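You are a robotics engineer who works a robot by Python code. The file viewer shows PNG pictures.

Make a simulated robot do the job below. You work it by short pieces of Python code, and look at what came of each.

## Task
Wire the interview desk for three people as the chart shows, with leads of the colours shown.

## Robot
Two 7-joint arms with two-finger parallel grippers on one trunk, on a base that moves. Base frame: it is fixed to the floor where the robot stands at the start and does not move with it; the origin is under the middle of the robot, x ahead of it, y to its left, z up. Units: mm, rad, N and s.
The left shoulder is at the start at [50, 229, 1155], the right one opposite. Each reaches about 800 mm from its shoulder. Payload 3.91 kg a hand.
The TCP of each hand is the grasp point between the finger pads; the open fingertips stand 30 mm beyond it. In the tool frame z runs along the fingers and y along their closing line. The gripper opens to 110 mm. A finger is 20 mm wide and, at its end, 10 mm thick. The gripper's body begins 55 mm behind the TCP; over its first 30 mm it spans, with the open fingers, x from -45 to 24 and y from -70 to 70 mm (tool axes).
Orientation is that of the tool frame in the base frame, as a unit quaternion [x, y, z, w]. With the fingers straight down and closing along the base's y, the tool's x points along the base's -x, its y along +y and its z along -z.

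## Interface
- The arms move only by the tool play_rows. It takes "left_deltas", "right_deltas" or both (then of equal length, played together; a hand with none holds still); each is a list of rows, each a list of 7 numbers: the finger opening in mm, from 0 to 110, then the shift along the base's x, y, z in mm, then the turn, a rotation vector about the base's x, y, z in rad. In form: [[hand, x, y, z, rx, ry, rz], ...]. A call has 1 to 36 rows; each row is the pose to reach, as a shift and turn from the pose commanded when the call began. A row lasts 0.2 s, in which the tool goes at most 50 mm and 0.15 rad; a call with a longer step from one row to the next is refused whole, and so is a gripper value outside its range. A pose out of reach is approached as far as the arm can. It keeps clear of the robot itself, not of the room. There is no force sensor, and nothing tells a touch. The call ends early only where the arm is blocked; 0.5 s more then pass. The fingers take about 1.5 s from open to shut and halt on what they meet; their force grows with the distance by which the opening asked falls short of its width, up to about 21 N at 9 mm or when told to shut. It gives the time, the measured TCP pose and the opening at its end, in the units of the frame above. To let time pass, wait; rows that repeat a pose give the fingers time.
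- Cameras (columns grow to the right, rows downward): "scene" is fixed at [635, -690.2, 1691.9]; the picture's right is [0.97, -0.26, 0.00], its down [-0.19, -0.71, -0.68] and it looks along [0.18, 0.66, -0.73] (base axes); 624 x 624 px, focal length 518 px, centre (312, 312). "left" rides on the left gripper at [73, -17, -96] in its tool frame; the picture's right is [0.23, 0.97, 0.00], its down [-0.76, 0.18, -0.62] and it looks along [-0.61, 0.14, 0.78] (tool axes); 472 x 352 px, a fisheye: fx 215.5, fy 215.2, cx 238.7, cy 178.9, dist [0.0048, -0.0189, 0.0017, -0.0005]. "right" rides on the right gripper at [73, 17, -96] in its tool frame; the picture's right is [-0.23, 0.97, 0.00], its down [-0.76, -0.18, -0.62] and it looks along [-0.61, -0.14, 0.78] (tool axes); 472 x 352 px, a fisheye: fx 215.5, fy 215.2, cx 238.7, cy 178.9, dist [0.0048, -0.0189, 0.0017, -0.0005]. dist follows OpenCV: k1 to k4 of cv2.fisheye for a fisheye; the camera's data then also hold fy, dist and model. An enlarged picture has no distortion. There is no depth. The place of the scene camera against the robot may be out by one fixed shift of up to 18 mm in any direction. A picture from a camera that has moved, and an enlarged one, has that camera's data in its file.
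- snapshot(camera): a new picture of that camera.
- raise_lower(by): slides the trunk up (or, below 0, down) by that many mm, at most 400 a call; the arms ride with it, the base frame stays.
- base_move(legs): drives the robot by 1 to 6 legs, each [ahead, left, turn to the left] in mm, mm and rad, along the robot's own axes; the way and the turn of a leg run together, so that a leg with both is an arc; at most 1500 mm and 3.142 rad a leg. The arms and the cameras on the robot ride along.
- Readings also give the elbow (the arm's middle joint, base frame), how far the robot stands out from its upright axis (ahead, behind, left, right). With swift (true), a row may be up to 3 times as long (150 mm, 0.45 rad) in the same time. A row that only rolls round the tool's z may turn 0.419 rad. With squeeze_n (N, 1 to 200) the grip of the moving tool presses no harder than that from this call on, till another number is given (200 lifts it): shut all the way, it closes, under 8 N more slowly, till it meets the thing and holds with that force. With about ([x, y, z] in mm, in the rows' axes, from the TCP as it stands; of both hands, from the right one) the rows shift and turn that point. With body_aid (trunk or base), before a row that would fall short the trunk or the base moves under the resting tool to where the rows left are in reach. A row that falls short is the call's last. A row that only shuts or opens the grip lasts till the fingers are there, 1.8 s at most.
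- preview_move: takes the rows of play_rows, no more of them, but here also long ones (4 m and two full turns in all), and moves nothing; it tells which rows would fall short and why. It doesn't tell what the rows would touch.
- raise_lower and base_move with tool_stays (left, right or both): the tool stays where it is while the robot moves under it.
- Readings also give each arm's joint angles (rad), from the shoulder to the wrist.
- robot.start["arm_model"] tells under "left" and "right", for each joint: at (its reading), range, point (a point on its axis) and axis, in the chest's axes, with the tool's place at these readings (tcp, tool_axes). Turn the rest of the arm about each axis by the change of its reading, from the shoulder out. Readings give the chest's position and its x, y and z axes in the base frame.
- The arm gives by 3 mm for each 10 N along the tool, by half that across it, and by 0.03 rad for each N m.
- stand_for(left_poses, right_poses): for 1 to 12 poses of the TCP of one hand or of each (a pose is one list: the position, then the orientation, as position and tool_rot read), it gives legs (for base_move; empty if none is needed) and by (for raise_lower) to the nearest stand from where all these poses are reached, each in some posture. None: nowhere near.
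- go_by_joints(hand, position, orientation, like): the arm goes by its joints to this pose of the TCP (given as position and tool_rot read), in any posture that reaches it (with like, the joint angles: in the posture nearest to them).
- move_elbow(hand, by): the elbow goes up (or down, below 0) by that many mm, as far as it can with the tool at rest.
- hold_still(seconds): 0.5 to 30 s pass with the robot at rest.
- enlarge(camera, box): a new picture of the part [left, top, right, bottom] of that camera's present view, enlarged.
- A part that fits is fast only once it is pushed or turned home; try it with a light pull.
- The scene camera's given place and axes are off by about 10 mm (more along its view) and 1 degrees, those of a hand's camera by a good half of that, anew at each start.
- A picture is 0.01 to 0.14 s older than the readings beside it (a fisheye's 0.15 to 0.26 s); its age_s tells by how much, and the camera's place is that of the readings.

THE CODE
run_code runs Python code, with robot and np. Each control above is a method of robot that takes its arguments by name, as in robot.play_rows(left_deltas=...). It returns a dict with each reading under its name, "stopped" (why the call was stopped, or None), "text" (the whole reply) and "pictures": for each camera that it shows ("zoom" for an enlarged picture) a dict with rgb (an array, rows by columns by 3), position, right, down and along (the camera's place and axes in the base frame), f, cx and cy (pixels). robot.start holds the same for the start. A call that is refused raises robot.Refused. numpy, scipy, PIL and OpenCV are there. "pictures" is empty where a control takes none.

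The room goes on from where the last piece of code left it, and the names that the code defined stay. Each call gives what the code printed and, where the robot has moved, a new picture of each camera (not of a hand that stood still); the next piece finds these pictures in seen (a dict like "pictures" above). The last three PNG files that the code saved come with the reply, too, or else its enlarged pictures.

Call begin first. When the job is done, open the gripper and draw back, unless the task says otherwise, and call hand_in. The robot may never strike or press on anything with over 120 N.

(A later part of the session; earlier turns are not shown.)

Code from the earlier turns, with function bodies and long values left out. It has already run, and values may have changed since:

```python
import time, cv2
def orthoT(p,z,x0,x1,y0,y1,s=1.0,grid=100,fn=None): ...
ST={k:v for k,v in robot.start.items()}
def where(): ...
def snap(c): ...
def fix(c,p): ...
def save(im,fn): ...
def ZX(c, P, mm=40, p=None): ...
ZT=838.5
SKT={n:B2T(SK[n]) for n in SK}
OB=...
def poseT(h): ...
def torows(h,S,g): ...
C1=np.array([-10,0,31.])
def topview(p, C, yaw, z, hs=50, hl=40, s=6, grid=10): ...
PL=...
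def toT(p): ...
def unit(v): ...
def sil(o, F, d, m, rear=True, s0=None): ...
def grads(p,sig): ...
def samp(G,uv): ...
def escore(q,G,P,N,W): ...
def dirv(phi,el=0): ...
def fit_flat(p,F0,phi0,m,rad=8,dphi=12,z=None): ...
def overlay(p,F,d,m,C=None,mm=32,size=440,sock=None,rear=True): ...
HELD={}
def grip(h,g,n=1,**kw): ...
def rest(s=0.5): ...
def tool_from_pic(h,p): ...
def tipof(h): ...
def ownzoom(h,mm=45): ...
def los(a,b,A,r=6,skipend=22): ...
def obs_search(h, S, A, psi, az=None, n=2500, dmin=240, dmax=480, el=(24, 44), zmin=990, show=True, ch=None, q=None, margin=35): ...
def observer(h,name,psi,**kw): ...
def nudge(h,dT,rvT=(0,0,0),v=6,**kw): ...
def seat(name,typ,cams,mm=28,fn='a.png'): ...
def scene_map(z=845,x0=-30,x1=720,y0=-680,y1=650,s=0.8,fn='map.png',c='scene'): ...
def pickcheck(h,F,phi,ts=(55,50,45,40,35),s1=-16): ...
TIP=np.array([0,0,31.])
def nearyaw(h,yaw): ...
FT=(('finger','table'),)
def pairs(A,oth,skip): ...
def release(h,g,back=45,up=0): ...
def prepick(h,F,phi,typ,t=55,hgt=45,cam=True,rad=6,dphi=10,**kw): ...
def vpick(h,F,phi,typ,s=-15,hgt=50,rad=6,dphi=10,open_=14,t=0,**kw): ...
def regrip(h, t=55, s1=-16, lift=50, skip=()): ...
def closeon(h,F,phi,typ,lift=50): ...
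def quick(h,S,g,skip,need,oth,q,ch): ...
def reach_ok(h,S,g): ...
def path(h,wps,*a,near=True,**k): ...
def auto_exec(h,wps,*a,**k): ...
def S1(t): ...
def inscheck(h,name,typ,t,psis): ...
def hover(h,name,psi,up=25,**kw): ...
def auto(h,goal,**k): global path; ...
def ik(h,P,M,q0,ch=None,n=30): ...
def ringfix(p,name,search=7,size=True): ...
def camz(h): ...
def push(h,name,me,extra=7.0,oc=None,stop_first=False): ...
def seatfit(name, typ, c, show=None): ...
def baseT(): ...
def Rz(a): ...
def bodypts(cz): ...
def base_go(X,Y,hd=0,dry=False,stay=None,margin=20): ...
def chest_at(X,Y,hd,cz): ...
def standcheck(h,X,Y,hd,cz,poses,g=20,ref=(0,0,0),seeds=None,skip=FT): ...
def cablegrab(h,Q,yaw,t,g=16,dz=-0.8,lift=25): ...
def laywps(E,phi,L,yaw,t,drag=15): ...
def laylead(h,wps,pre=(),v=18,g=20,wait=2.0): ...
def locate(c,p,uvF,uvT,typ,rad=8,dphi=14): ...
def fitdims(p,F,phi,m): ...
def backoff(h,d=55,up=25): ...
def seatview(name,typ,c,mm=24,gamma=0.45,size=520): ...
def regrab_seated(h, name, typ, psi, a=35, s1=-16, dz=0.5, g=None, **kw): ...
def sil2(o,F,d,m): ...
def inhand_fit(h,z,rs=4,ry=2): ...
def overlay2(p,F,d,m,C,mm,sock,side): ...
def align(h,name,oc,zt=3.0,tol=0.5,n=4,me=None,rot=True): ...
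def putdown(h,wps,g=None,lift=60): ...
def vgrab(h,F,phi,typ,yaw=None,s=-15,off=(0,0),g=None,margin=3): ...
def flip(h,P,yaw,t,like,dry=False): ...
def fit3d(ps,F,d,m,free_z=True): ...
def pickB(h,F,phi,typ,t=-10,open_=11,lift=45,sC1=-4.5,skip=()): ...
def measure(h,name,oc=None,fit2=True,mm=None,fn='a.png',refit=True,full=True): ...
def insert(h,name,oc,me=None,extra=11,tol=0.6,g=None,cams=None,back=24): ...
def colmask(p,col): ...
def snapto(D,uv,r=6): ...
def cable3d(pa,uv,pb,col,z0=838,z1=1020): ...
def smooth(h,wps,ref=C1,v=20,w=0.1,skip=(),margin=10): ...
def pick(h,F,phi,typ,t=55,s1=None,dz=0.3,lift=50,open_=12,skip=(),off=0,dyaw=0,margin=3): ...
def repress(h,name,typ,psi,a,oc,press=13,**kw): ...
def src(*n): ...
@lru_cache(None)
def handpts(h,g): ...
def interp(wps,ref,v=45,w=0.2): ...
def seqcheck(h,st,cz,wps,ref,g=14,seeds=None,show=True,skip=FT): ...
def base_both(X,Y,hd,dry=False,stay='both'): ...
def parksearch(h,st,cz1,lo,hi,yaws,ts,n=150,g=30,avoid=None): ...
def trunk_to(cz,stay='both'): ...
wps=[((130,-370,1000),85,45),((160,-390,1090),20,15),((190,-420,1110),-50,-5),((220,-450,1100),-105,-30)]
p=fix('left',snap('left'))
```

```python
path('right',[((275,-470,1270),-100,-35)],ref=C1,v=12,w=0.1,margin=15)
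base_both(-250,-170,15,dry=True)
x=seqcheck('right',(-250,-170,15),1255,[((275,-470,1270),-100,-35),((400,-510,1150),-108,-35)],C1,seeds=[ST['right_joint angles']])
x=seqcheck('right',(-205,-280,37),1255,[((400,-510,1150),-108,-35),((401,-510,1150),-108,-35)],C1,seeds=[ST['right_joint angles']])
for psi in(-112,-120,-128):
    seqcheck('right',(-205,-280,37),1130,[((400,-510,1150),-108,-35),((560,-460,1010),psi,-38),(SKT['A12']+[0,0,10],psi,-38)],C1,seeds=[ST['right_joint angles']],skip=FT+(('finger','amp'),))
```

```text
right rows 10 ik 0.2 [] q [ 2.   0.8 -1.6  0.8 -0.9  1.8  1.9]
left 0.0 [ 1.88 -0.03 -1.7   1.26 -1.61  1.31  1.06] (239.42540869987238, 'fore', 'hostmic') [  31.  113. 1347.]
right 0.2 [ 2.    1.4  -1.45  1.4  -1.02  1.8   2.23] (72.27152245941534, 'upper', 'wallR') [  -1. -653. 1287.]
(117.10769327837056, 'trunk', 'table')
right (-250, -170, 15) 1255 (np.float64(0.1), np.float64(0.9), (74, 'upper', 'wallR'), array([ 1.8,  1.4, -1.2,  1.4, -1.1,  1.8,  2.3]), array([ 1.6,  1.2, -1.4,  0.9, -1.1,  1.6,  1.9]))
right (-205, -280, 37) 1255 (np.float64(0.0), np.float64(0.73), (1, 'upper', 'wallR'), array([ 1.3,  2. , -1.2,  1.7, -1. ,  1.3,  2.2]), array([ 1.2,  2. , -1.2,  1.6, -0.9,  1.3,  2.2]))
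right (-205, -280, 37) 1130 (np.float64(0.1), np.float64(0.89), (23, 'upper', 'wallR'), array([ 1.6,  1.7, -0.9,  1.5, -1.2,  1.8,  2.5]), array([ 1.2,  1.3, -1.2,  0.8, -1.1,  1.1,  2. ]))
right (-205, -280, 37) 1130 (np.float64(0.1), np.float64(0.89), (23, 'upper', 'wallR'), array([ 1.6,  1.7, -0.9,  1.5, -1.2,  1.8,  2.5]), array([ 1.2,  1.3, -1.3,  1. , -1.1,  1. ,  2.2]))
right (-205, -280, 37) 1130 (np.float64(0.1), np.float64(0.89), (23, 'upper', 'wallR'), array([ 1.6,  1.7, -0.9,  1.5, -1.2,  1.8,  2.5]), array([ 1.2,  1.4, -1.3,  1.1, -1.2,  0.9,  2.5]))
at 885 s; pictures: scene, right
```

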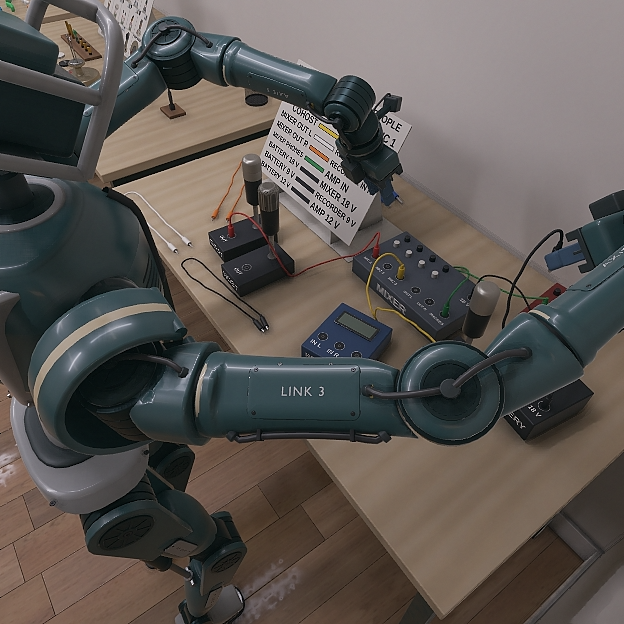

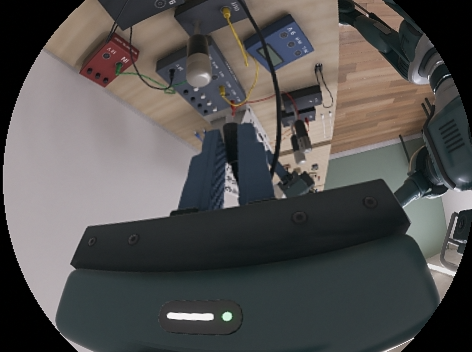

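```python
base_both(-240,-150,17)
path('right',[((410,-505,1150),-112,-35)],ref=C1,v=12,w=0.1,margin=15); rest(1); where()
for st in[(-205,-150,38),(-205,-200,38)]:
    base_both(*st,dry=True)
    for psi in(-118,-128):
        seqcheck('right',st,1130,[((410,-505,1150),-112,-35),((560,-460,1010),psi,-38),(SKT['A12']+[0,0,10],psi,-38)],C1,seeds=[ST['right_joint angles']],skip=FT+(('finger','amp'),))
save(ZX('scene',np.array([250,-500,880.]),260)['rgb'],'a.png')
```

```text
left 0.0 [ 1.89 -0.11 -1.69  1.23 -1.6   1.32  1.07] (238.76367843635836, 'fore', 'hostmic') [  35.  116. 1348.]
right 0.2 [ 2.02  1.49 -1.43  1.41 -1.04  1.86  2.21] (88.63567724398285, 'upper', 'wallR') [   3. -636. 1277.]
(104.42711310438023, 'trunk', 'table')
base [-242. -151.   17.]
right rows 16 ik 0.0 [] q [ 1.6  1.3 -1.3  1.  -1.1  1.6  2. ]
left T [ 289.2 -127.7 1171. ] z [ 0.42  0.   -0.91] x [0.91 0.   0.42] g 29.6 elb [  32.  111. 1358.] q [ 1.93 -0.12 -1.75  1.23 -1.54  1.27  1.07]
right T [ 401.2 -530.6 1168.1] z [ 0.21  0.53 -0.82] x [-0.31 -0.76 -0.57] g 10.7 elb [  68. -600. 1262.] q [ 1.54  1.26 -1.24  0.94 -1.18  1.58  1.98]
base T [-242. -151.] hd 17.0 chest z 1254.8 t 893.7
left 88.5 [ 1.87 -0.4  -1.57  1.01 -1.61  1.31  0.89] (240.82915977740424, 'fore', 'hostmic') [ -12.  115. 1336.]
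right 0.1 [ 1.4   2.01 -1.29  1.28 -0.96  1.51  1.92] (112.98542902592385, 'fore', 'wallR') [  65. -596. 1280.]
(45.25510381879582, 'trunk', 'table')
right (-205, -150, 38) 1130 (np.float64(0.2), np.float64(0.9), (33, 'cam', 'bat'), array([ 1.2,  1.9, -0.7,  1.1, -1.1,  1.9,  2.1]), array([ 0.8,  1.3, -0.6,  0.6, -1.2,  1.3,  1.8]))
right (-205, -150, 38) 1130 (np.float64(0.2), np.float64(0.9), (30, 'cam', 'bat'), array([ 1.2,  1.9, -0.7,  1.1, -1.1,  1.9,  2.1]), array([ 0.9,  1.5, -1.1,  0.9, -0.9,  1. ,  2. ]))
left 0.0 [ 1.87 -0.37 -1.61  1.09 -1.58  1.27  0.85] (246.60586057826066, 'fore', 'hostmic') [ -14.   73. 1338.]
right 0.0 [ 1.39  2.02 -1.28  1.45 -0.97  1.41  2.06] (78.62331328894857, 'upper', 'wallR') [  63. -646. 1282.]
(45.25510381879582, 'trunk', 'table')
right (-205, -200, 38) 1130 (np.float64(0.2), np.float64(0.88), (33, 'cam', 'bat'), array([ 1.3,  1.9, -0.7,  1.3, -1.1,  1.8,  2.3]), array([ 1. ,  1.4, -1. ,  0.8, -1. ,  1.2,  2. ]))
right (-205, -200, 38) 1130 (np.float64(0.2), np.float64(0.88), (30, 'cam', 'bat'), array([ 1.3,  1.9, -0.7,  1.3, -1.1,  1.8,  2.3]), array([ 1. ,  1.5, -1.2,  1. , -1. ,  0.9,  2.2]))
at 894 s; pictures: scene, right, a.png
```

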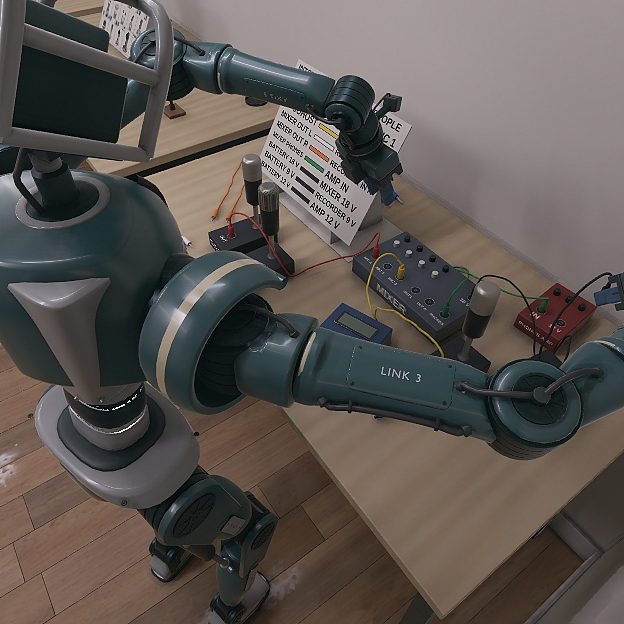

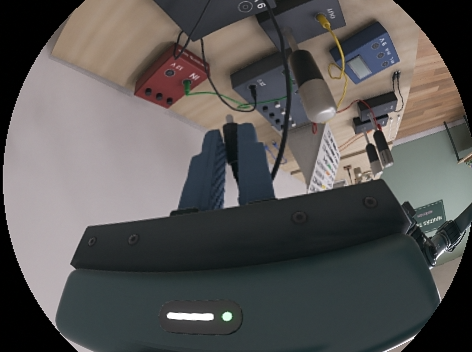

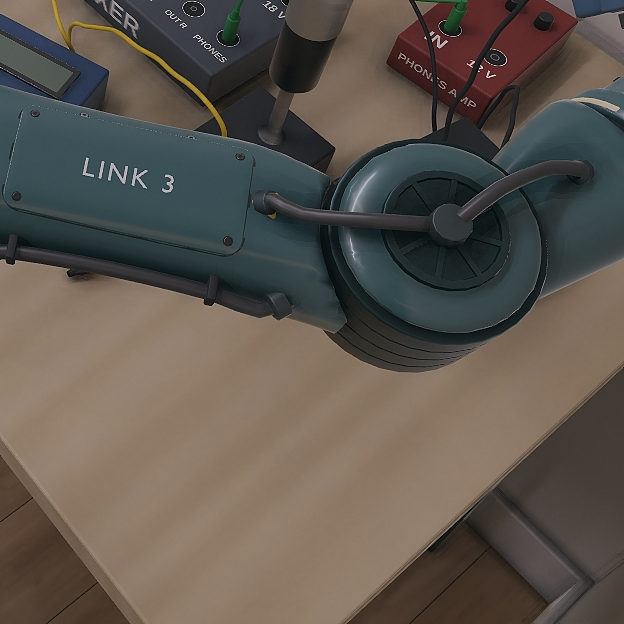

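```python
base_both(-205,-205,36)
path('right',[((480,-490,1100),-115,-37)],ref=C1,v=12,w=0.1,margin=15)
trunk_to(1135); where()
p=fix('left',snap('left')); save(orthoT(p,845,-30,420,-700,-200,1.4),'b.png')
```

```text
left 0.0 [ 1.88 -0.31 -1.62  1.15 -1.58  1.27  0.88] (246.57650580887565, 'fore', 'hostmic') [  -9.   79. 1340.]
right 0.0 [ 1.39  1.96 -1.26  1.46 -0.99  1.4   2.1 ] (69.12221280192216, 'upper', 'wallR') [  64. -656. 1278.]
(48.384243765495626, 'trunk', 'table')
base [-202.8 -205.9   36.6]
right rows 8 ik 0.0 [] q [ 1.3  1.8 -1.3  1.3 -0.9  1.2  2. ]
left 0.0 [ 2.11 -0.37 -1.53  0.9  -1.36  1.42  0.69] (232.1916813979077, 'fore', 'hostmic')
right 0.1 [ 1.35  1.68 -0.9   1.14 -1.19  1.64  2.21] (92.25409064528958, 'upper', 'wallR')
left T [ 288.2 -124.1 1171.5] z [ 0.42  0.01 -0.91] x [0.91 0.01 0.42] g 29.6 elb [ -27.   51. 1277.] q [ 2.1  -0.37 -1.51  0.91 -1.38  1.44  0.7 ]
right T [ 468.6 -514.8 1117.5] z [ 0.25  0.54 -0.8 ] x [-0.34 -0.73 -0.6 ] g 10.7 elb [ 148. -616. 1148.] q [ 1.54  1.68 -1.06  1.15 -1.22  1.66  2.22]
base T [-203. -206.] hd 36.6 chest z 1136.2 t 901.7
at 902 s; pictures: scene, right, b.png
```

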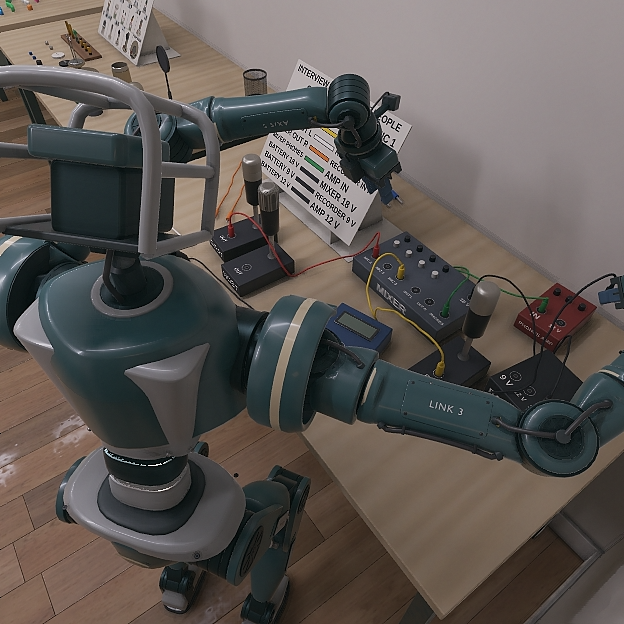

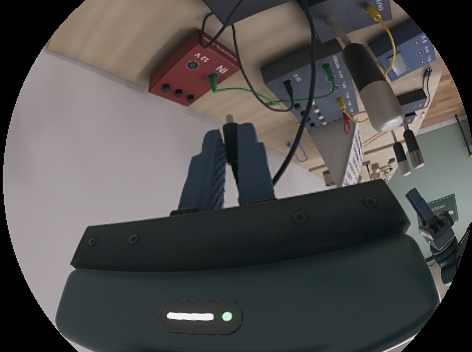

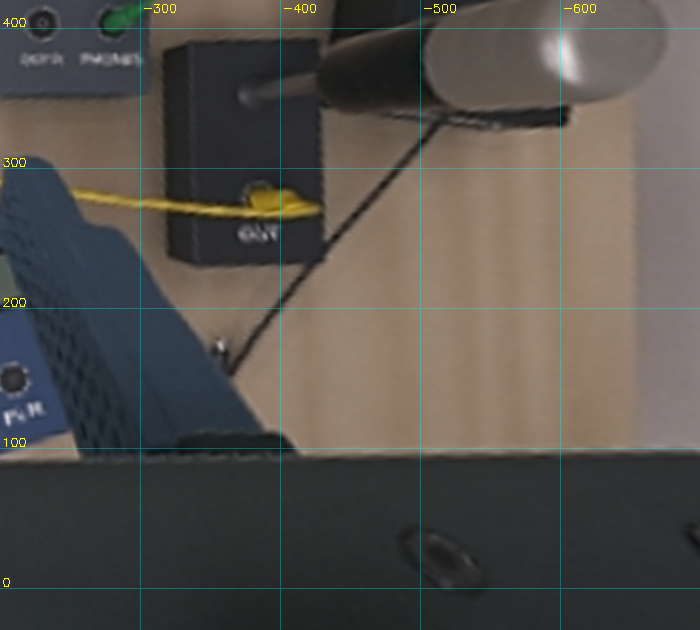

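```python
hover('right','A12',-116,up=35,pre=[((575,-440,1000),-116,-37)],v=18)
H=HELD['right']; a=np.degrees(np.arctan2(H['d'][0],H['d'][2]))
path('right',[(SKT['A12']+[0,0,14],-116,-a)],ref=tipof('right'),v=10); rest(1)
me=measure('right','A12','left')
save(ZX('scene',SKT['A12']+[0,0,20],100)['rgb'],'b.png')
```

```text
plan [([575, -440, 1000], 244, -37), ([582, -418, 917], 244, -38)]
right rows 13 ik 0.0 [] q [ 1.2  1.3 -1.2  0.8 -1.1  1.3  2. ]
right rows 3 ik 0.0 [(29, 'finger', 'amp', 2)] q [ 1.2  1.3 -1.1  0.8 -1.1  1.2  2. ]
own ([0.04, 0.01, -0.03], 1.12) ring (90, 10.35) e [-1.2  1.  12.6] | side [-1.8  1.9  0.1] sc 1.02 ring 90 e [-2.  -0.2 13.5] axis [-0.5 -1.4]
at 907 s; pictures: scene, right, a.png, b.png
```

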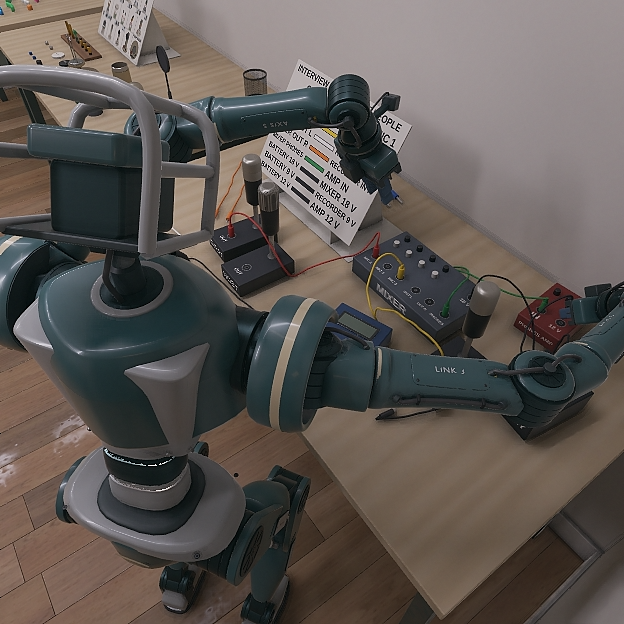

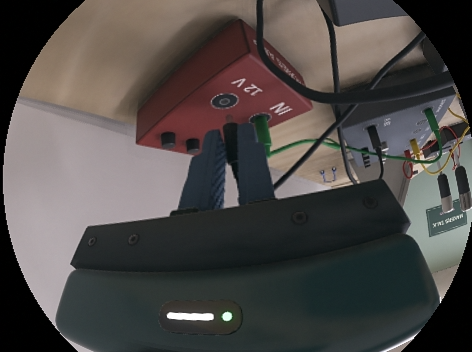

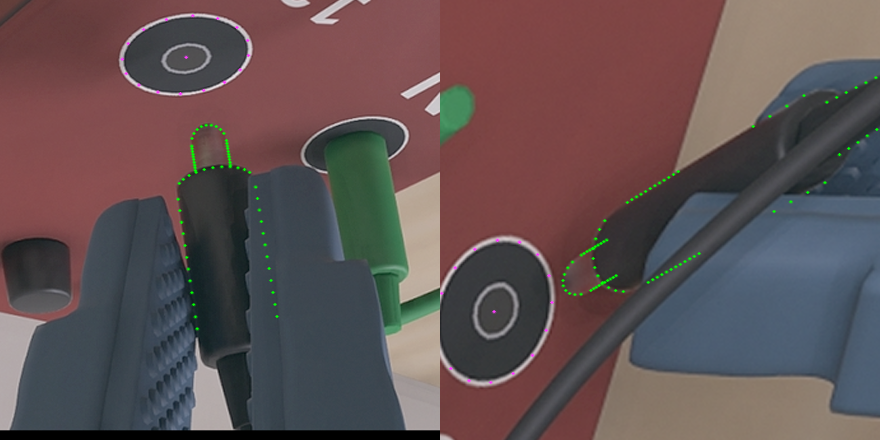

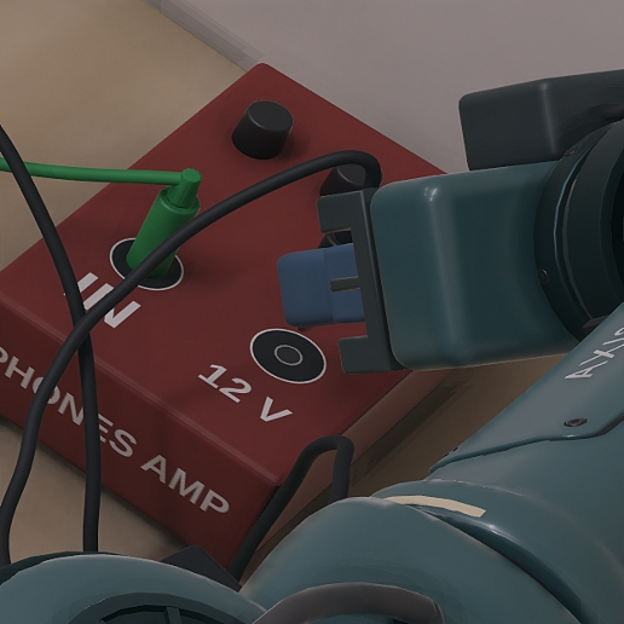

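```python
insert('right','A12','left',me=me,extra=11,tol=0.6,cams=['right','left'])
```

```text
own None ring (82, 10.47) e [0.5 0.4 3.2] | side [ 0.2 -0.   0.2] sc 1.03 ring 76 e [0.6 0.5 3.1] axis [ 0.2 -0.4]
own None ring (82, 10.46) e [0.5 0.2 3.3] | side [0.1 0.1 0.2] sc 1.01 ring 77 e [0.5 0.3 3.2] axis [ 0.2 -0.4]
own None ring (82, 10.49) e [-0.1 -0.8  3.3] | side [0.2 0.  0.1] sc 0.96 ring 77 e [-0.  -0.6  3.2] axis [ 0.2 -0.4]
own None ring (82, 10.49) e [-0.1 -0.6  3.2] | side [ 0.3 -0.   0.2] sc 0.99 ring 77 e [ 0.  -0.4  3.1] axis [ 0.2 -0.4]
own None ring (75, 10.34) e [ 0.  -0.  -3.4] axis [ 0.4 -0.1]
need 12.9 cmd/travel [(9.0, 7.4), (15.9, 9.5), (17.9, 12.4), (19.9, 13.2), (21.9, 13.0), (23.9, 12.7)]
right elev 29 ring (71, np.float64(10.38))
left elev 44 ring (56, np.float64(10.23))
at 922 s; pictures: scene, right, a.png, b.png
```

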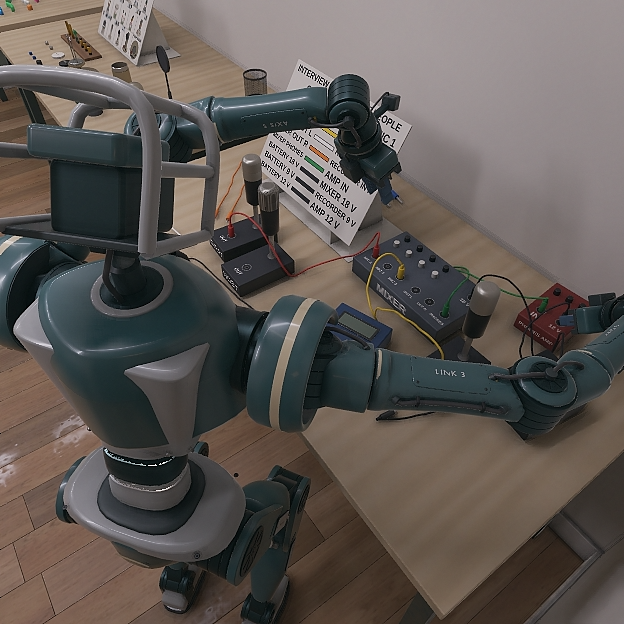

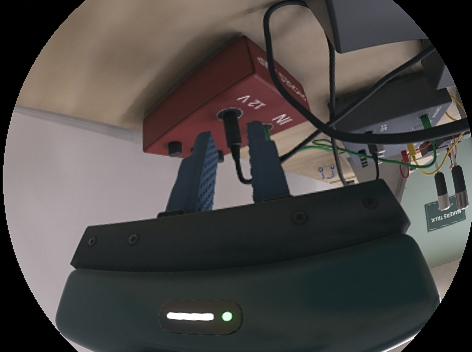

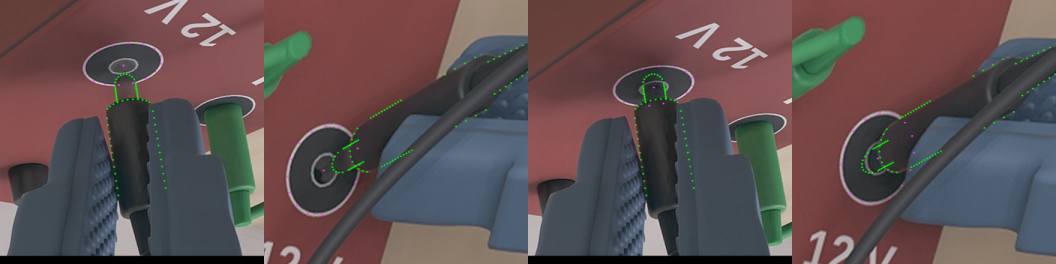

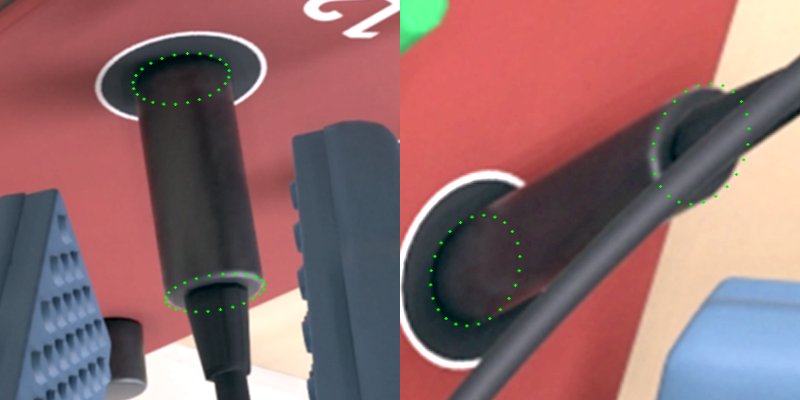

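```python
backoff('right',30,60)
path('right',[((500,-490,1120),-110,-25),((400,-480,1170),-60,0),((330,-470,1180),0,25)],g=30,v=30)
trunk_to(1250)
base_both(-290,-130,0); where()
scene_map(x0=-30,x1=720,y0=-700,y1=-100,s=1.1)
```

```text
right rows 5 ik 0.0 [] q [ 1.3  1.4 -1.1  0.8 -1.1  1.4  2. ]
right rows 24 ik 137.0 [] q [ 1.1  2.  -0.5  2.  -1.4  1.7  0.7]
Traceback (most recent call last):
  File "code159", line 2, in <module>
    path('right',[((500,-490,1120),-110,-25),((400,-480,1170),-60,0),((330,-470,1180),0,25)],g=30,v=30)
    ~~~~^^^^^^^^^^^^^^^^^^^^^^^^^^^^^^^^^^^^^^^^^^^^^^^^^^^^^^^^^^^^^^^^^^^^^^^^^^^^^^^^^^^^^^^^^^^^^^^
  File "code40", line 9, in path
    return _path(h,out,*a,**k)
  File "code22", line 110, in path
    if not t.startswith('every row is in reach'): raise Exception('preview: '+t)
                                                  ^^^^^^^^^^^^^^^^^^^^^^^^^^^^^^
Exception: preview: right hand would fall short: row 12, 13, 14, 15, 16, 17, 18, 19, 20, 21, 22, 23, 24 (row 12: joint 1, 3, 6 at its end (1 is at the shoulder); short by 9.0 mm and 0.07 rad; another posture of the arm reaches the last pose; with body_aid the robot looks for a place from which the rows are in reach)
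at 923 s; pictures: scene, right
```

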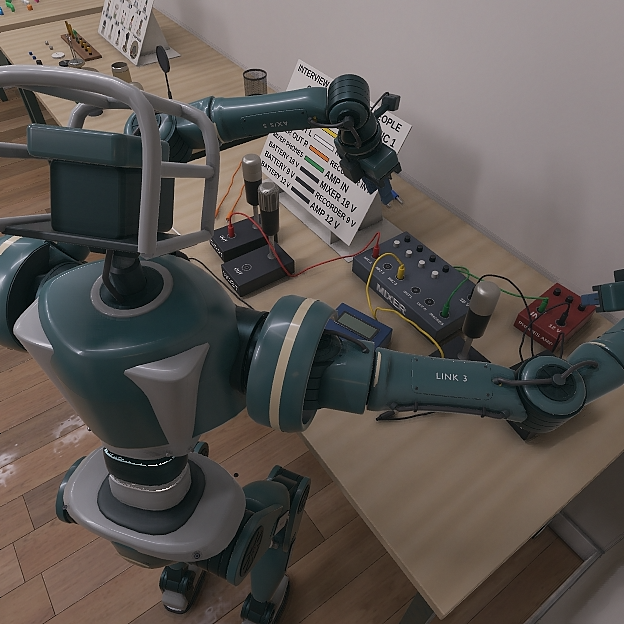

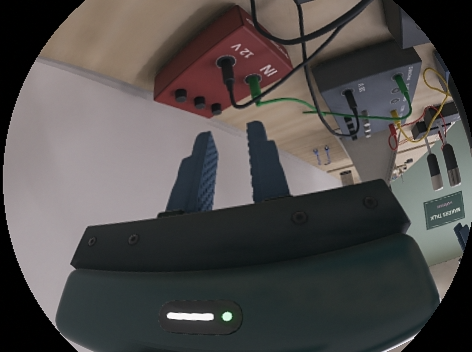

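```python
path('right',[((490,-500,1110),-112,-35)],g=30,v=30)
trunk_to(1280)
path('right',[((400,-480,1150),-60,0),((310,-470,1160),0,30)],g=30,v=30)
base_both(-290,-130,0); where()
scene_map(x0=-30,x1=720,y0=-700,y1=-100,s=1.1)
```

```text
right rows 4 ik 0.0 [] q [ 1.5  1.6 -1.   1.  -1.3  1.7  2.2]
left 0.0 [ 1.86 -0.31 -1.68  1.18 -1.58  1.22  0.91] (231.3632493141933, 'fore', 'hostmic')
right 0.0 [ 1.14  1.67 -1.26  1.14 -0.92  1.23  1.94] (109.69383104724875, 'upper', 'wallR')
right rows 20 ik 0.0 [] q [ 1.2  2.3 -1.2  2.4 -1.8  1.1  0.9]
left 0.0 [ 1.82  0.18 -1.75  1.32 -1.7   1.34  1.18] (237.5170397562399, 'fore', 'hostmic') [  60.  134. 1357.]
right 0.0 [ 1.41  0.96 -1.21  1.52 -1.94  1.34  0.53] (54.697259410900415, 'upper', 'wallR') [ -48. -602. 1260.]
(45.11511067290087, 'trunk', 'table')
base [-287.5 -126.2   -0.3]
left T [ 288.6 -125.  1173.7] z [ 0.42  0.01 -0.91] x [0.91 0.01 0.42] g 29.6 elb [  57.  132. 1377.] q [ 1.9   0.17 -1.85  1.33 -1.61  1.27  1.2 ]
right T [ 309.4 -470.2 1162.1] z [ 0.5  -0.   -0.87] x [0.87 0.   0.5 ] g 29.6 elb [ -48. -603. 1271.] q [ 1.46  0.96 -1.27  1.51 -1.92  1.32  0.53]
base T [-287. -126.] hd -0.3 chest z 1285.5 t 938.8
at 939 s; pictures: scene, right, map.png
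```

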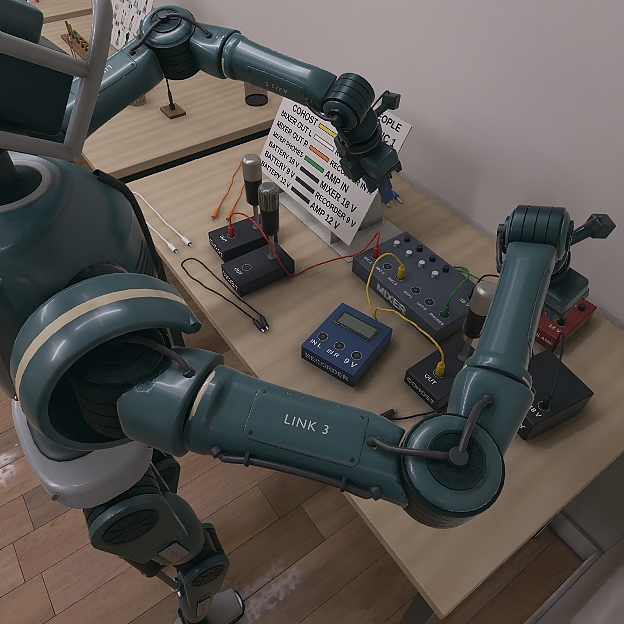

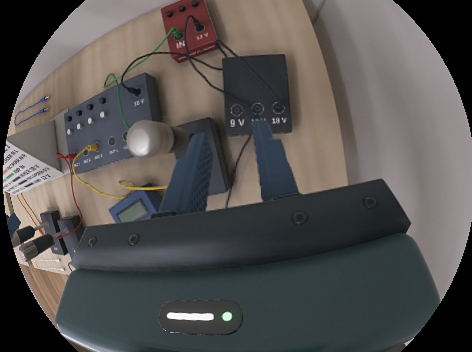

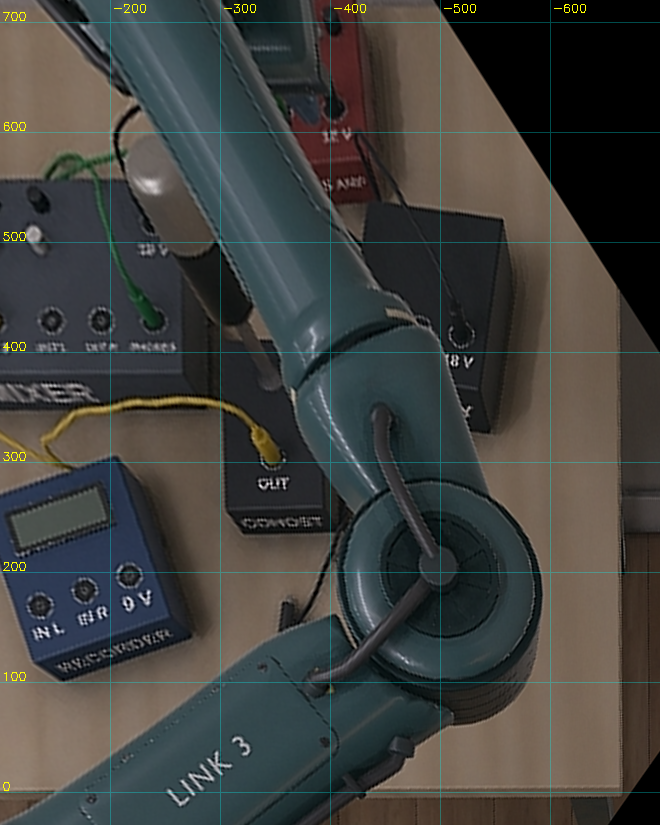

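```python
path('right',[((200,-430,1080),0,20),((160,-362,ZT+70),-8,10)],g=50,ref=TIP,v=30); rest()
F0=np.array([175,-362,844.45]); z=ZX('right',F0,70); Fc,phc,s_=fit_flat(z,F0,-10,PL['dc'],rad=14,dphi=25); print(Fc,phc,s_)
save(overlay(z,Fc,dirv(phc),PL['dc'],mm=70,size=560),'a.png')
save(ZX('scene',F0,100)['rgb'],'b.png')
```

```text
right rows 12 ik 0.0 [] q [ 1.2  0.9 -1.6  1.9 -2.1  1.3  1.2]
[ 167.49 -364.64  844.45] -7.283135470979282 1.4
at 943 s; pictures: scene, right, a.png, b.png
```

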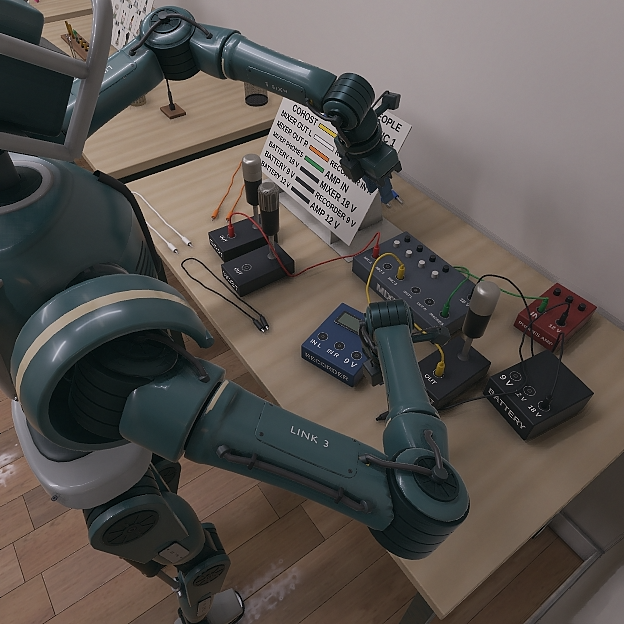

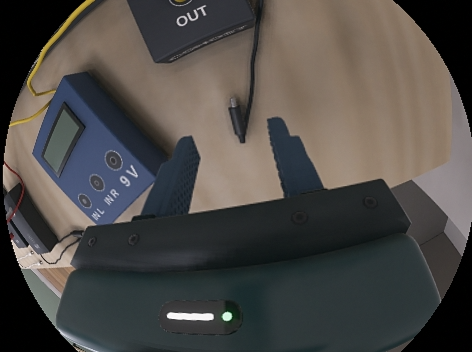

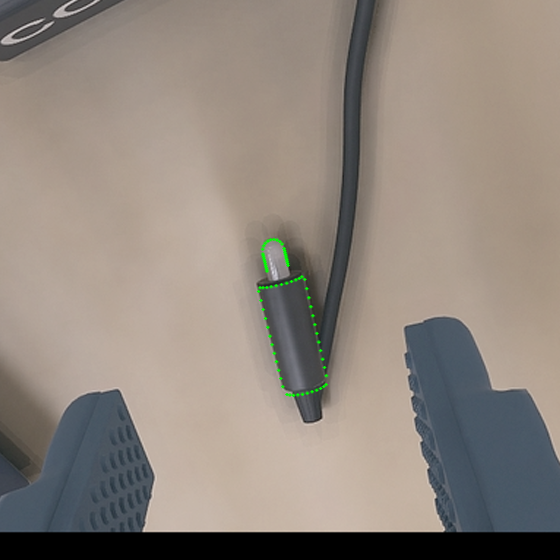

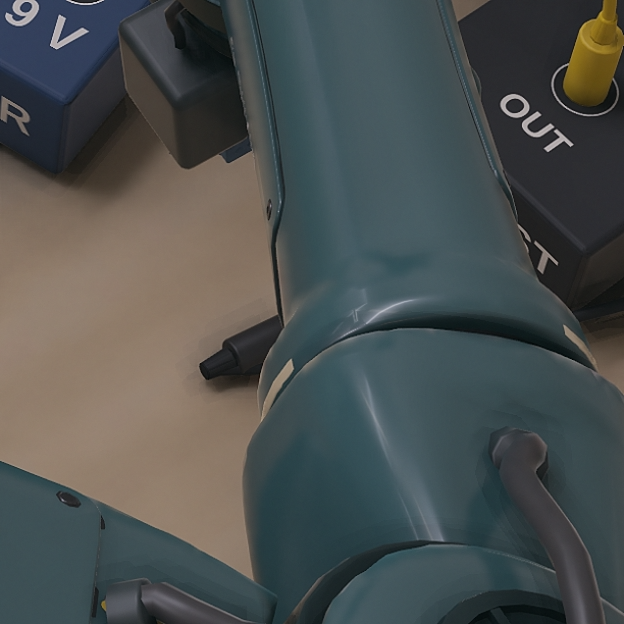

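```python
def addplug(n):
    S=SKT[n]; OB['p_'+n]=('cap',S+[0,0,5],S+[0,0,38],7)
for n in('MIC1','MIC3','PHONES','M18','AIN','A12','B18','COHOST','GUEST'): addplug(n)
for n in('B12','B9'):
    for t in(52,40): print('t',t); inscheck('right',n,'dc',t,(150,165,180,195,210,225,240))
Qp=np.array([150,-400,ZT])
for st in[(-287,-126,0),(-250,-160,10)]:
  for psi in(160,-140):
    mid=((200,-450,1040),120,10) if psi>0 else ((200,-450,1040),-20,0)
    seqcheck('right',st,1230,[(Qp,80,52),(Qp+[0,0,130],80,45),mid,((300,-500,1030),psi,-38),(SKT['B12']+[0,0,14],psi,-38)],C1,seeds=[[0.5,1.1,-0.8,1.4,-1,1.3,-1.7]],skip=FT+(('finger','bat'),))
```

```text
t 52
B12 150 [(13, 'finger', 'p_B18'), (14, 'body', 'comic'), (28, 'body', 'costem')]
B12 165 [(14, 'finger', 'p_B18'), (33, 'body', 'comic'), (47, 'body', 'costem')]
B12 180 [(7, 'finger', 'p_B18'), (44, 'body', 'comic'), (54, 'body', 'p_B18')]
B12 195 [(3, 'finger', 'p_B18'), (48, 'body', 'p_B18'), (58, 'body', 'comic')]
B12 210 [(-2, 'finger', 'p_B18'), (42, 'body', 'p_B18'), (61, 'body', 'bat')]
B12 225 [(-5, 'finger', 'p_B18'), (38, 'body', 'p_B18'), (61, 'body', 'bat')]
B12 240 [(-5, 'finger', 'p_B18'), (36, 'body', 'p_B18'), (61, 'body', 'bat')]
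t 40
B12 150 [(13, 'finger', 'p_B18'), (13, 'body', 'comic'), (25, 'cam', 'p_COHOST')]
B12 165 [(14, 'finger', 'p_B18'), (33, 'body', 'comic'), (45, 'body', 'costem')]
B12 180 [(10, 'finger', 'p_B18'), (47, 'body', 'comic'), (57, 'body', 'p_B18')]
B12 195 [(3, 'finger', 'p_B18'), (50, 'body', 'p_B18'), (52, 'body', 'bat')]
B12 210 [(-2, 'finger', 'p_B18'), (43, 'body', 'p_B18'), (49, 'body', 'bat')]
B12 225 [(-5, 'finger', 'p_B18'), (38, 'body', 'p_B18'), (48, 'body', 'bat')]
B12 240 [(-5, 'finger', 'p_B18'), (34, 'body', 'p_B18'), (48, 'body', 'bat')]
t 52
B9 150 [(-18, 'body', 'comic'), (-6, 'body', 'costem'), (15, 'wrist', 'comic')]
B9 165 [(-4, 'body', 'comic'), (14, 'body', 'costem'), (37, 'finger', 'comic')]
B9 180 [(7, 'body', 'comic'), (31, 'body', 'costem'), (42, 'finger', 'p_B18')]
B9 195 [(22, 'body', 'comic'), (35, 'finger', 'p_B18'), (38, 'body', 'p_B18')]
B9 210 [(24, 'finger', 'p_B18'), (29, 'body', 'p_B18'), (42, 'body', 'comic')]
B9 225 [(18, 'finger', 'p_B18'), (20, 'body', 'p_B18'), (52, 'finger', 'cobase')]
B9 240 [(16, 'body', 'p_B18'), (19, 'finger', 'p_B18'), (52, 'wrist', 'p_B18')]
t 40
B9 150 [(-18, 'body', 'comic'), (-2, 'body', 'costem'), (7, 'cam', 'p_COHOST')]
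B9 165 [(-3, 'body', 'comic'), (12, 'body', 'costem'), (35, 'cam', 'p_COHOST')]
B9 180 [(12, 'body', 'comic'), (32, 'body', 'costem'), (36, 'body', 'p_COHOST')]
B9 195 [(34, 'body', 'comic'), (35, 'finger', 'p_B18'), (38, 'body', 'p_B18')]
B9 210 [(23, 'finger', 'p_B18'), (27, 'body', 'p_B18'), (46, 'body', 'bat')]
B9 225 [(11, 'finger', 'p_B18'), (16, 'body', 'p_B18'), (46, 'body', 'bat')]
B9 240 [(7, 'finger', 'p_B18'), (8, 'body', 'p_B18'), (43, 'wrist', 'p_B18')]
right (-287, -126, 0) 1230 (np.float64(0.1), np.float64(0.87), (14, 'finger', 'p_B18'), array([ 0.4,  1.1, -0.8,  1.4, -1. ,  1. , -1.6]), array([ 1.3,  0.8, -1.6,  1.3, -2.3,  0.9, -2. ]))
right (-287, -126, 0) 1230 (np.float64(0.2), np.float64(0.87), (-5, 'finger', 'p_B18'), array([ 0.4,  1.1, -0.8,  1.4, -1. ,  1. , -1.6]), array([ 1.2,  0.8, -1.4,  0.8, -1.2,  0.9,  2.2]))
right (-250, -160, 10) 1230 (np.float64(0.1), np.float64(0.98), (14, 'finger', 'p_B18'), array([-0. ,  1.4, -0.6,  1.8, -0.7,  0.7, -1.8]), array([-1.1,  2.3,  0.3,  1.7, -2.3,  0.6, -1.2]))
right (-250, -160, 10) 1230 (np.float64(4.1), np.float64(1.0), (-5, 'finger', 'p_B18'), array([-0. ,  1.4, -0.6,  1.8, -0.7,  0.7, -1.8]), array([-1.2,  2.1,  0.3,  1.4,  0. ,  0.4,  1.7]))
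at 943 s; pictures: none, as the robot has not moved
```

```python
path('right',[((178,-366,ZT+35),-7,0)],g=14,ref=TIP,v=15); rest()
z=ZX('right',Fc,45); P,M=tool_from_pic('right',z); F2,ph2,s_=fit_flat(z,Fc,phc,PL['dc'],rad=4,dphi=5); print(F2,ph2,s_,P+M@TIP,poseT('right')[0])
e=(P+M@TIP)-(poseT('right')[0]+poseT('right')[1]@TIP); print(e)
Q=F2+11.8*dirv(ph2)-e*[1,1,0]
path('right',[((Q[0],Q[1],ZT+3.5),ph2,0)],g=13,ref=TIP,v=6,skip=FT,margin=3); print(poseT('right')[0]+poseT('right')[1]@TIP)
grip('right',0,2); print(ST['right_grip_width'])
save(ZX('right',Fc,45)['rgb'],'a.png')
```

```text
right rows 4 ik 0.0 [(35, 'finger', 'table', 3)] q [ 1.1  0.8 -1.5  1.6 -1.9  1.3  0.9]
[ 169.41 -363.79  844.45] -7.298455563395201 1.09 [ 179.78 -363.71  870.84] [ 178.84 -363.26  902.1 ]
[ 0.67 -0.51 -0.26]
right rows 5 ik 0.0 [] q [ 1.1  0.7 -1.5  1.5 -1.9  1.2  0.9]
[ 181.77 -367.17  843.7 ]
4.4
at 947 s; pictures: scene, right, a.png
```

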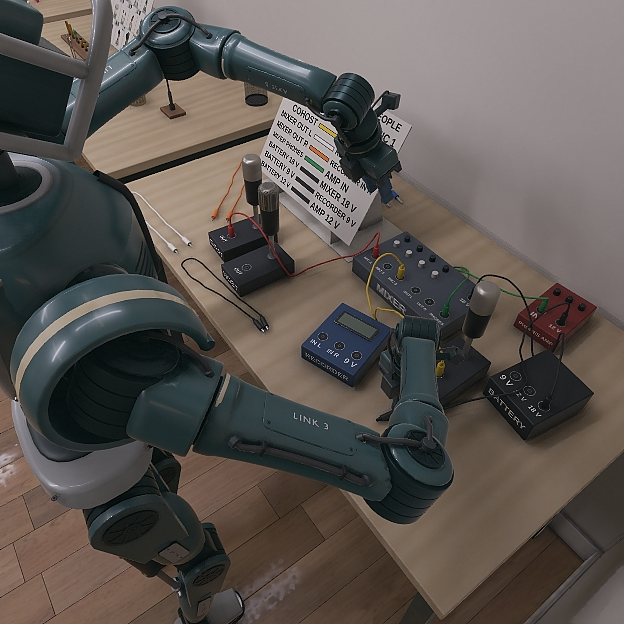

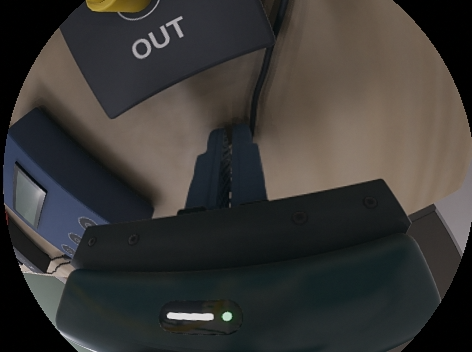

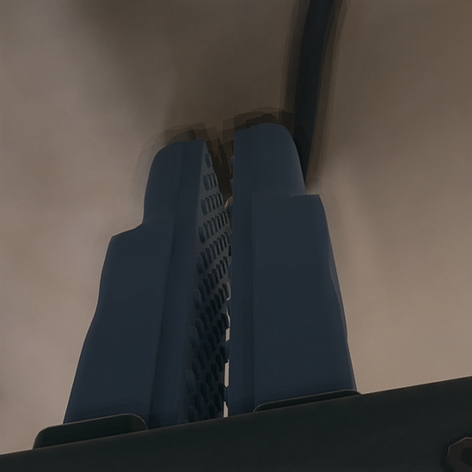

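```python
HELD['right']=dict(typ='dc',F=np.array([-11.8,0,30.]),d=np.array([1.,0,0]))
wps=[]
for s in np.linspace(0.25,1,4):
    ph=-7+s*90; R_=np.array([130,-359,0])+s*np.array([12,-62,0]); Q=R_+52*dirv(ph); wps.append(((Q[0],Q[1],ZT+5),ph,0))
wps.append(((Q[0],Q[1],ZT+3.5),ph,0))
path('right',wps,ref=TIP,v=8,w=0.08,skip=FT,margin=3)
Fc,phc=putdown('right',wps[-1:],g=40,lift=55)
```

```text
right rows 21 ik 0.0 [(38, 'body', 'p_COHOST', 14)] q [ 1.1  0.8 -1.6  1.6 -1.9  1.2 -0.6]
right rows 1 ik 0.0 [] q [ 1.1  0.8 -1.7  1.6 -1.9  1.2 -0.6]
lies at [ 134.9 -369.7  844.4] 65.8 0.89
at 955 s; pictures: scene, right, c.png
```

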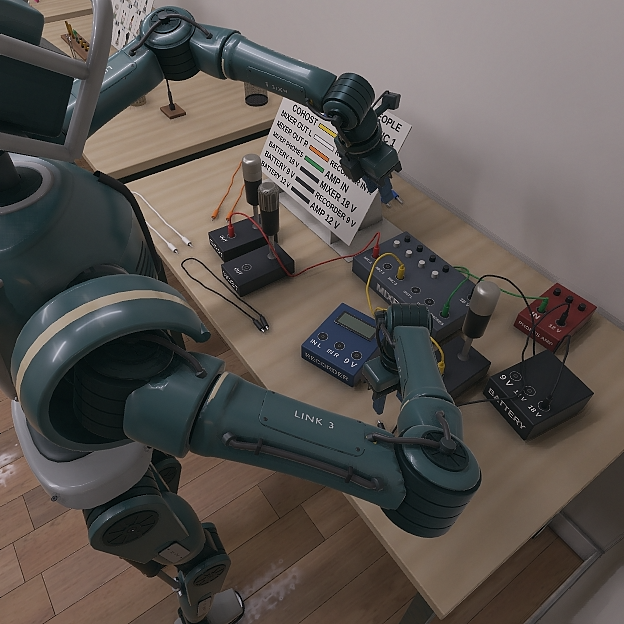

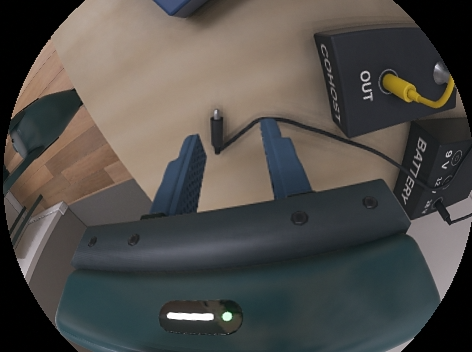

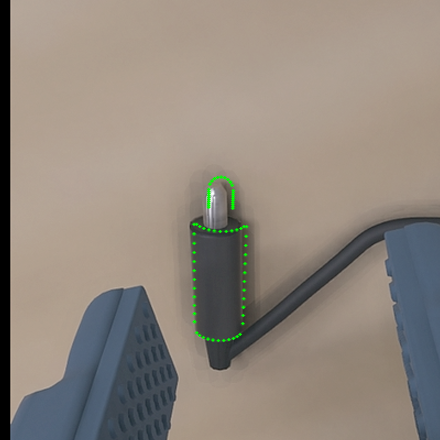

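```python
Fc,phc=prepick('right',Fc,72,'dc',t=52,hgt=45,rad=6,dphi=12)
pick('right',Fc,phc,'dc',t=52,lift=55); where()
```

```text
plan [([131, -383, 884], 72, 52)]
right rows 8 ik 0.2 [] q [ 0.6  1.2 -1.2  1.6 -0.8  0.7 -1.6]
plug [ 132.2 -369.9  844.4] 68.5 1.34
52 [(26, 'body', 'table'), (62, 'wrist', 'table'), (85, 'finger', 'cobase')]
right rows 4 ik 0.0 [] q [ 0.6  1.2 -1.2  1.6 -0.8  0.6 -1.7]
correct [ 1.8 -1.7] score 1.19
fit [ 133.4 -373.5  844.4] 67.3 0.96
width 10.5 10.4 refit ([0.0, -0.63, -0.44], 1.46) F [ 0.4  0.4 40.3] d [ 0.6  -0.01  0.8 ]
left T [ 288.9 -125.1 1174.3] z [ 0.42  0.01 -0.91] x [0.91 0.01 0.42] g 29.6 elb [  57.  130. 1380.] q [ 1.9   0.17 -1.85  1.33 -1.61  1.27  1.2 ]
right T [ 118.4 -404.2  919.3] z [ 0.29  0.74 -0.61] x [0.22 0.57 0.79] g 10.4 elb [-169. -648. 1196.] q [ 0.64  1.25 -1.26  1.7  -0.78  0.6  -1.57]
base T [-287. -126.] hd -0.3 chest z 1282.9 t 964.3
at 964 s; pictures: scene, right, a.png, b.png
```

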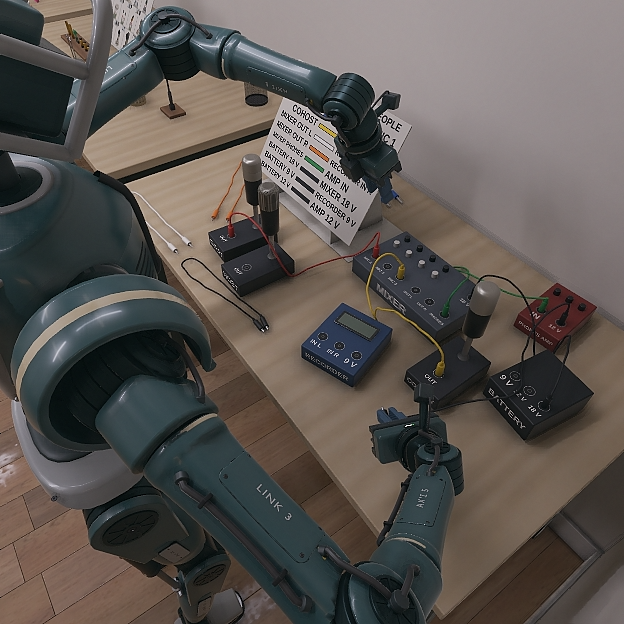

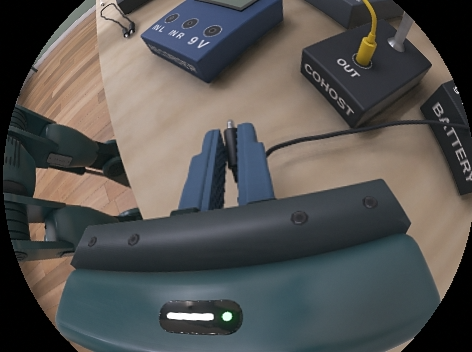

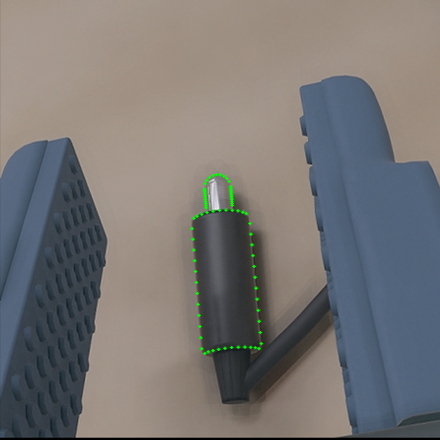

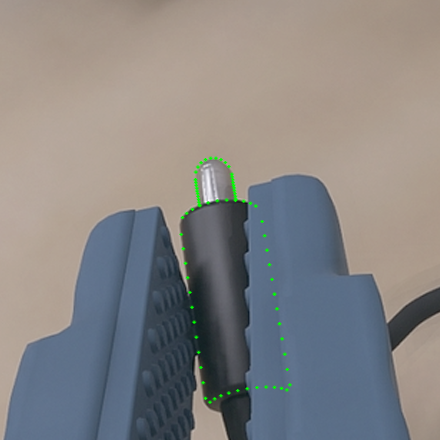

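```python
wps=[((170,-440,1020),85,35),((250,-510,1170),130,-5),((340,-560,1200),160,-38),((450,-590,1150),165,-42)]
path('right',wps,ref=C1,v=18,w=0.1,margin=15); rest(1); where()
save(ZX('left',np.array([480,-500,950.]),230)['rgb'],'a.png')
```

```text
right rows 38 ik 0.1 [] q [ 1.7  0.7 -1.7  0.8 -1.8  0.9 -2.7]
left T [ 289.1 -125.5 1174.2] z [ 0.42  0.01 -0.91] x [0.91 0.01 0.42] g 29.6 elb [  59.  132. 1376.] q [ 1.9   0.17 -1.85  1.33 -1.61  1.27  1.2 ]
right T [ 421.5 -582.7 1168.5] z [ 0.64 -0.18 -0.75] x [-0.72  0.19 -0.67] g 10.4 elb [   1. -553. 1279.] q [ 1.54  0.73 -1.38  0.83 -1.98  1.   -2.73]
base T [-287. -126.] hd -0.3 chest z 1285.4 t 973.9
at 974 s; pictures: scene, right, a.png
```

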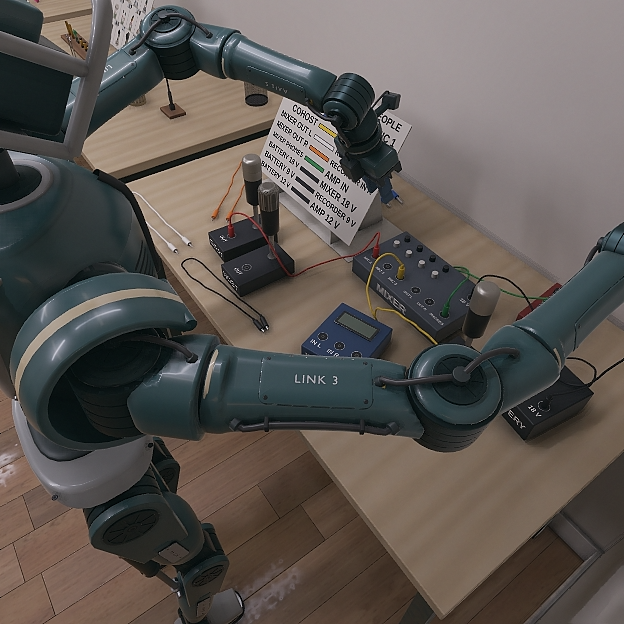

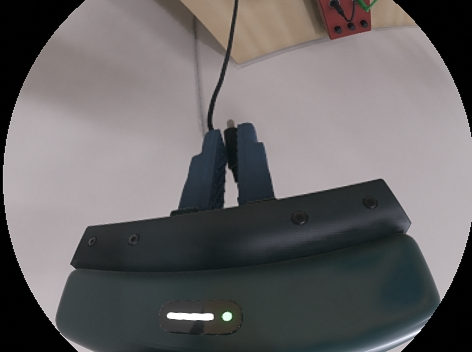

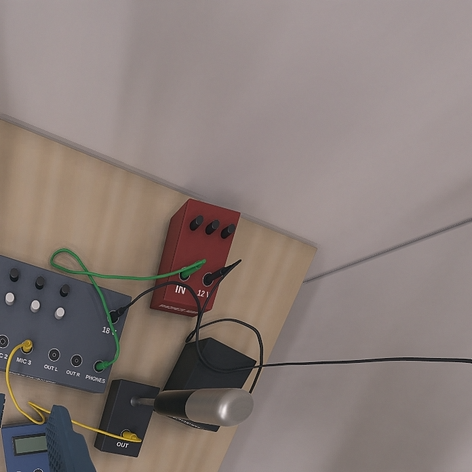

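```python
path('right',[((440,-570,1070),165,-40),((385,-505,1020),164,-38)],ref=C1,v=15,margin=15)
hover('right','B12',164,up=35,v=15)
save(np.hstack([ZX('left',SKT['B12']+[0,0,30],70)['rgb'],cv2.resize(ZX('scene',SKT['B12']+[0,0,30],70)['rgb'],(472,472))]),'b.png')
```

```text
right rows 13 ik 0.1 [] q [ 1.5  0.8 -1.7  1.3 -2.2  0.9 -2.1]
plan [([379, -495, 933], 164, -37)]
right rows 5 ik 0.1 [(25, 'finger', 'p_B18', 4), (32, 'body', 'comic', 4)] q [ 1.3  0.8 -1.6  1.2 -2.3  0.8 -2.1]
  now [(21, 'finger', 'p_B18'), (33, 'body', 'comic')]
at 980 s; pictures: scene, right, b.png
```

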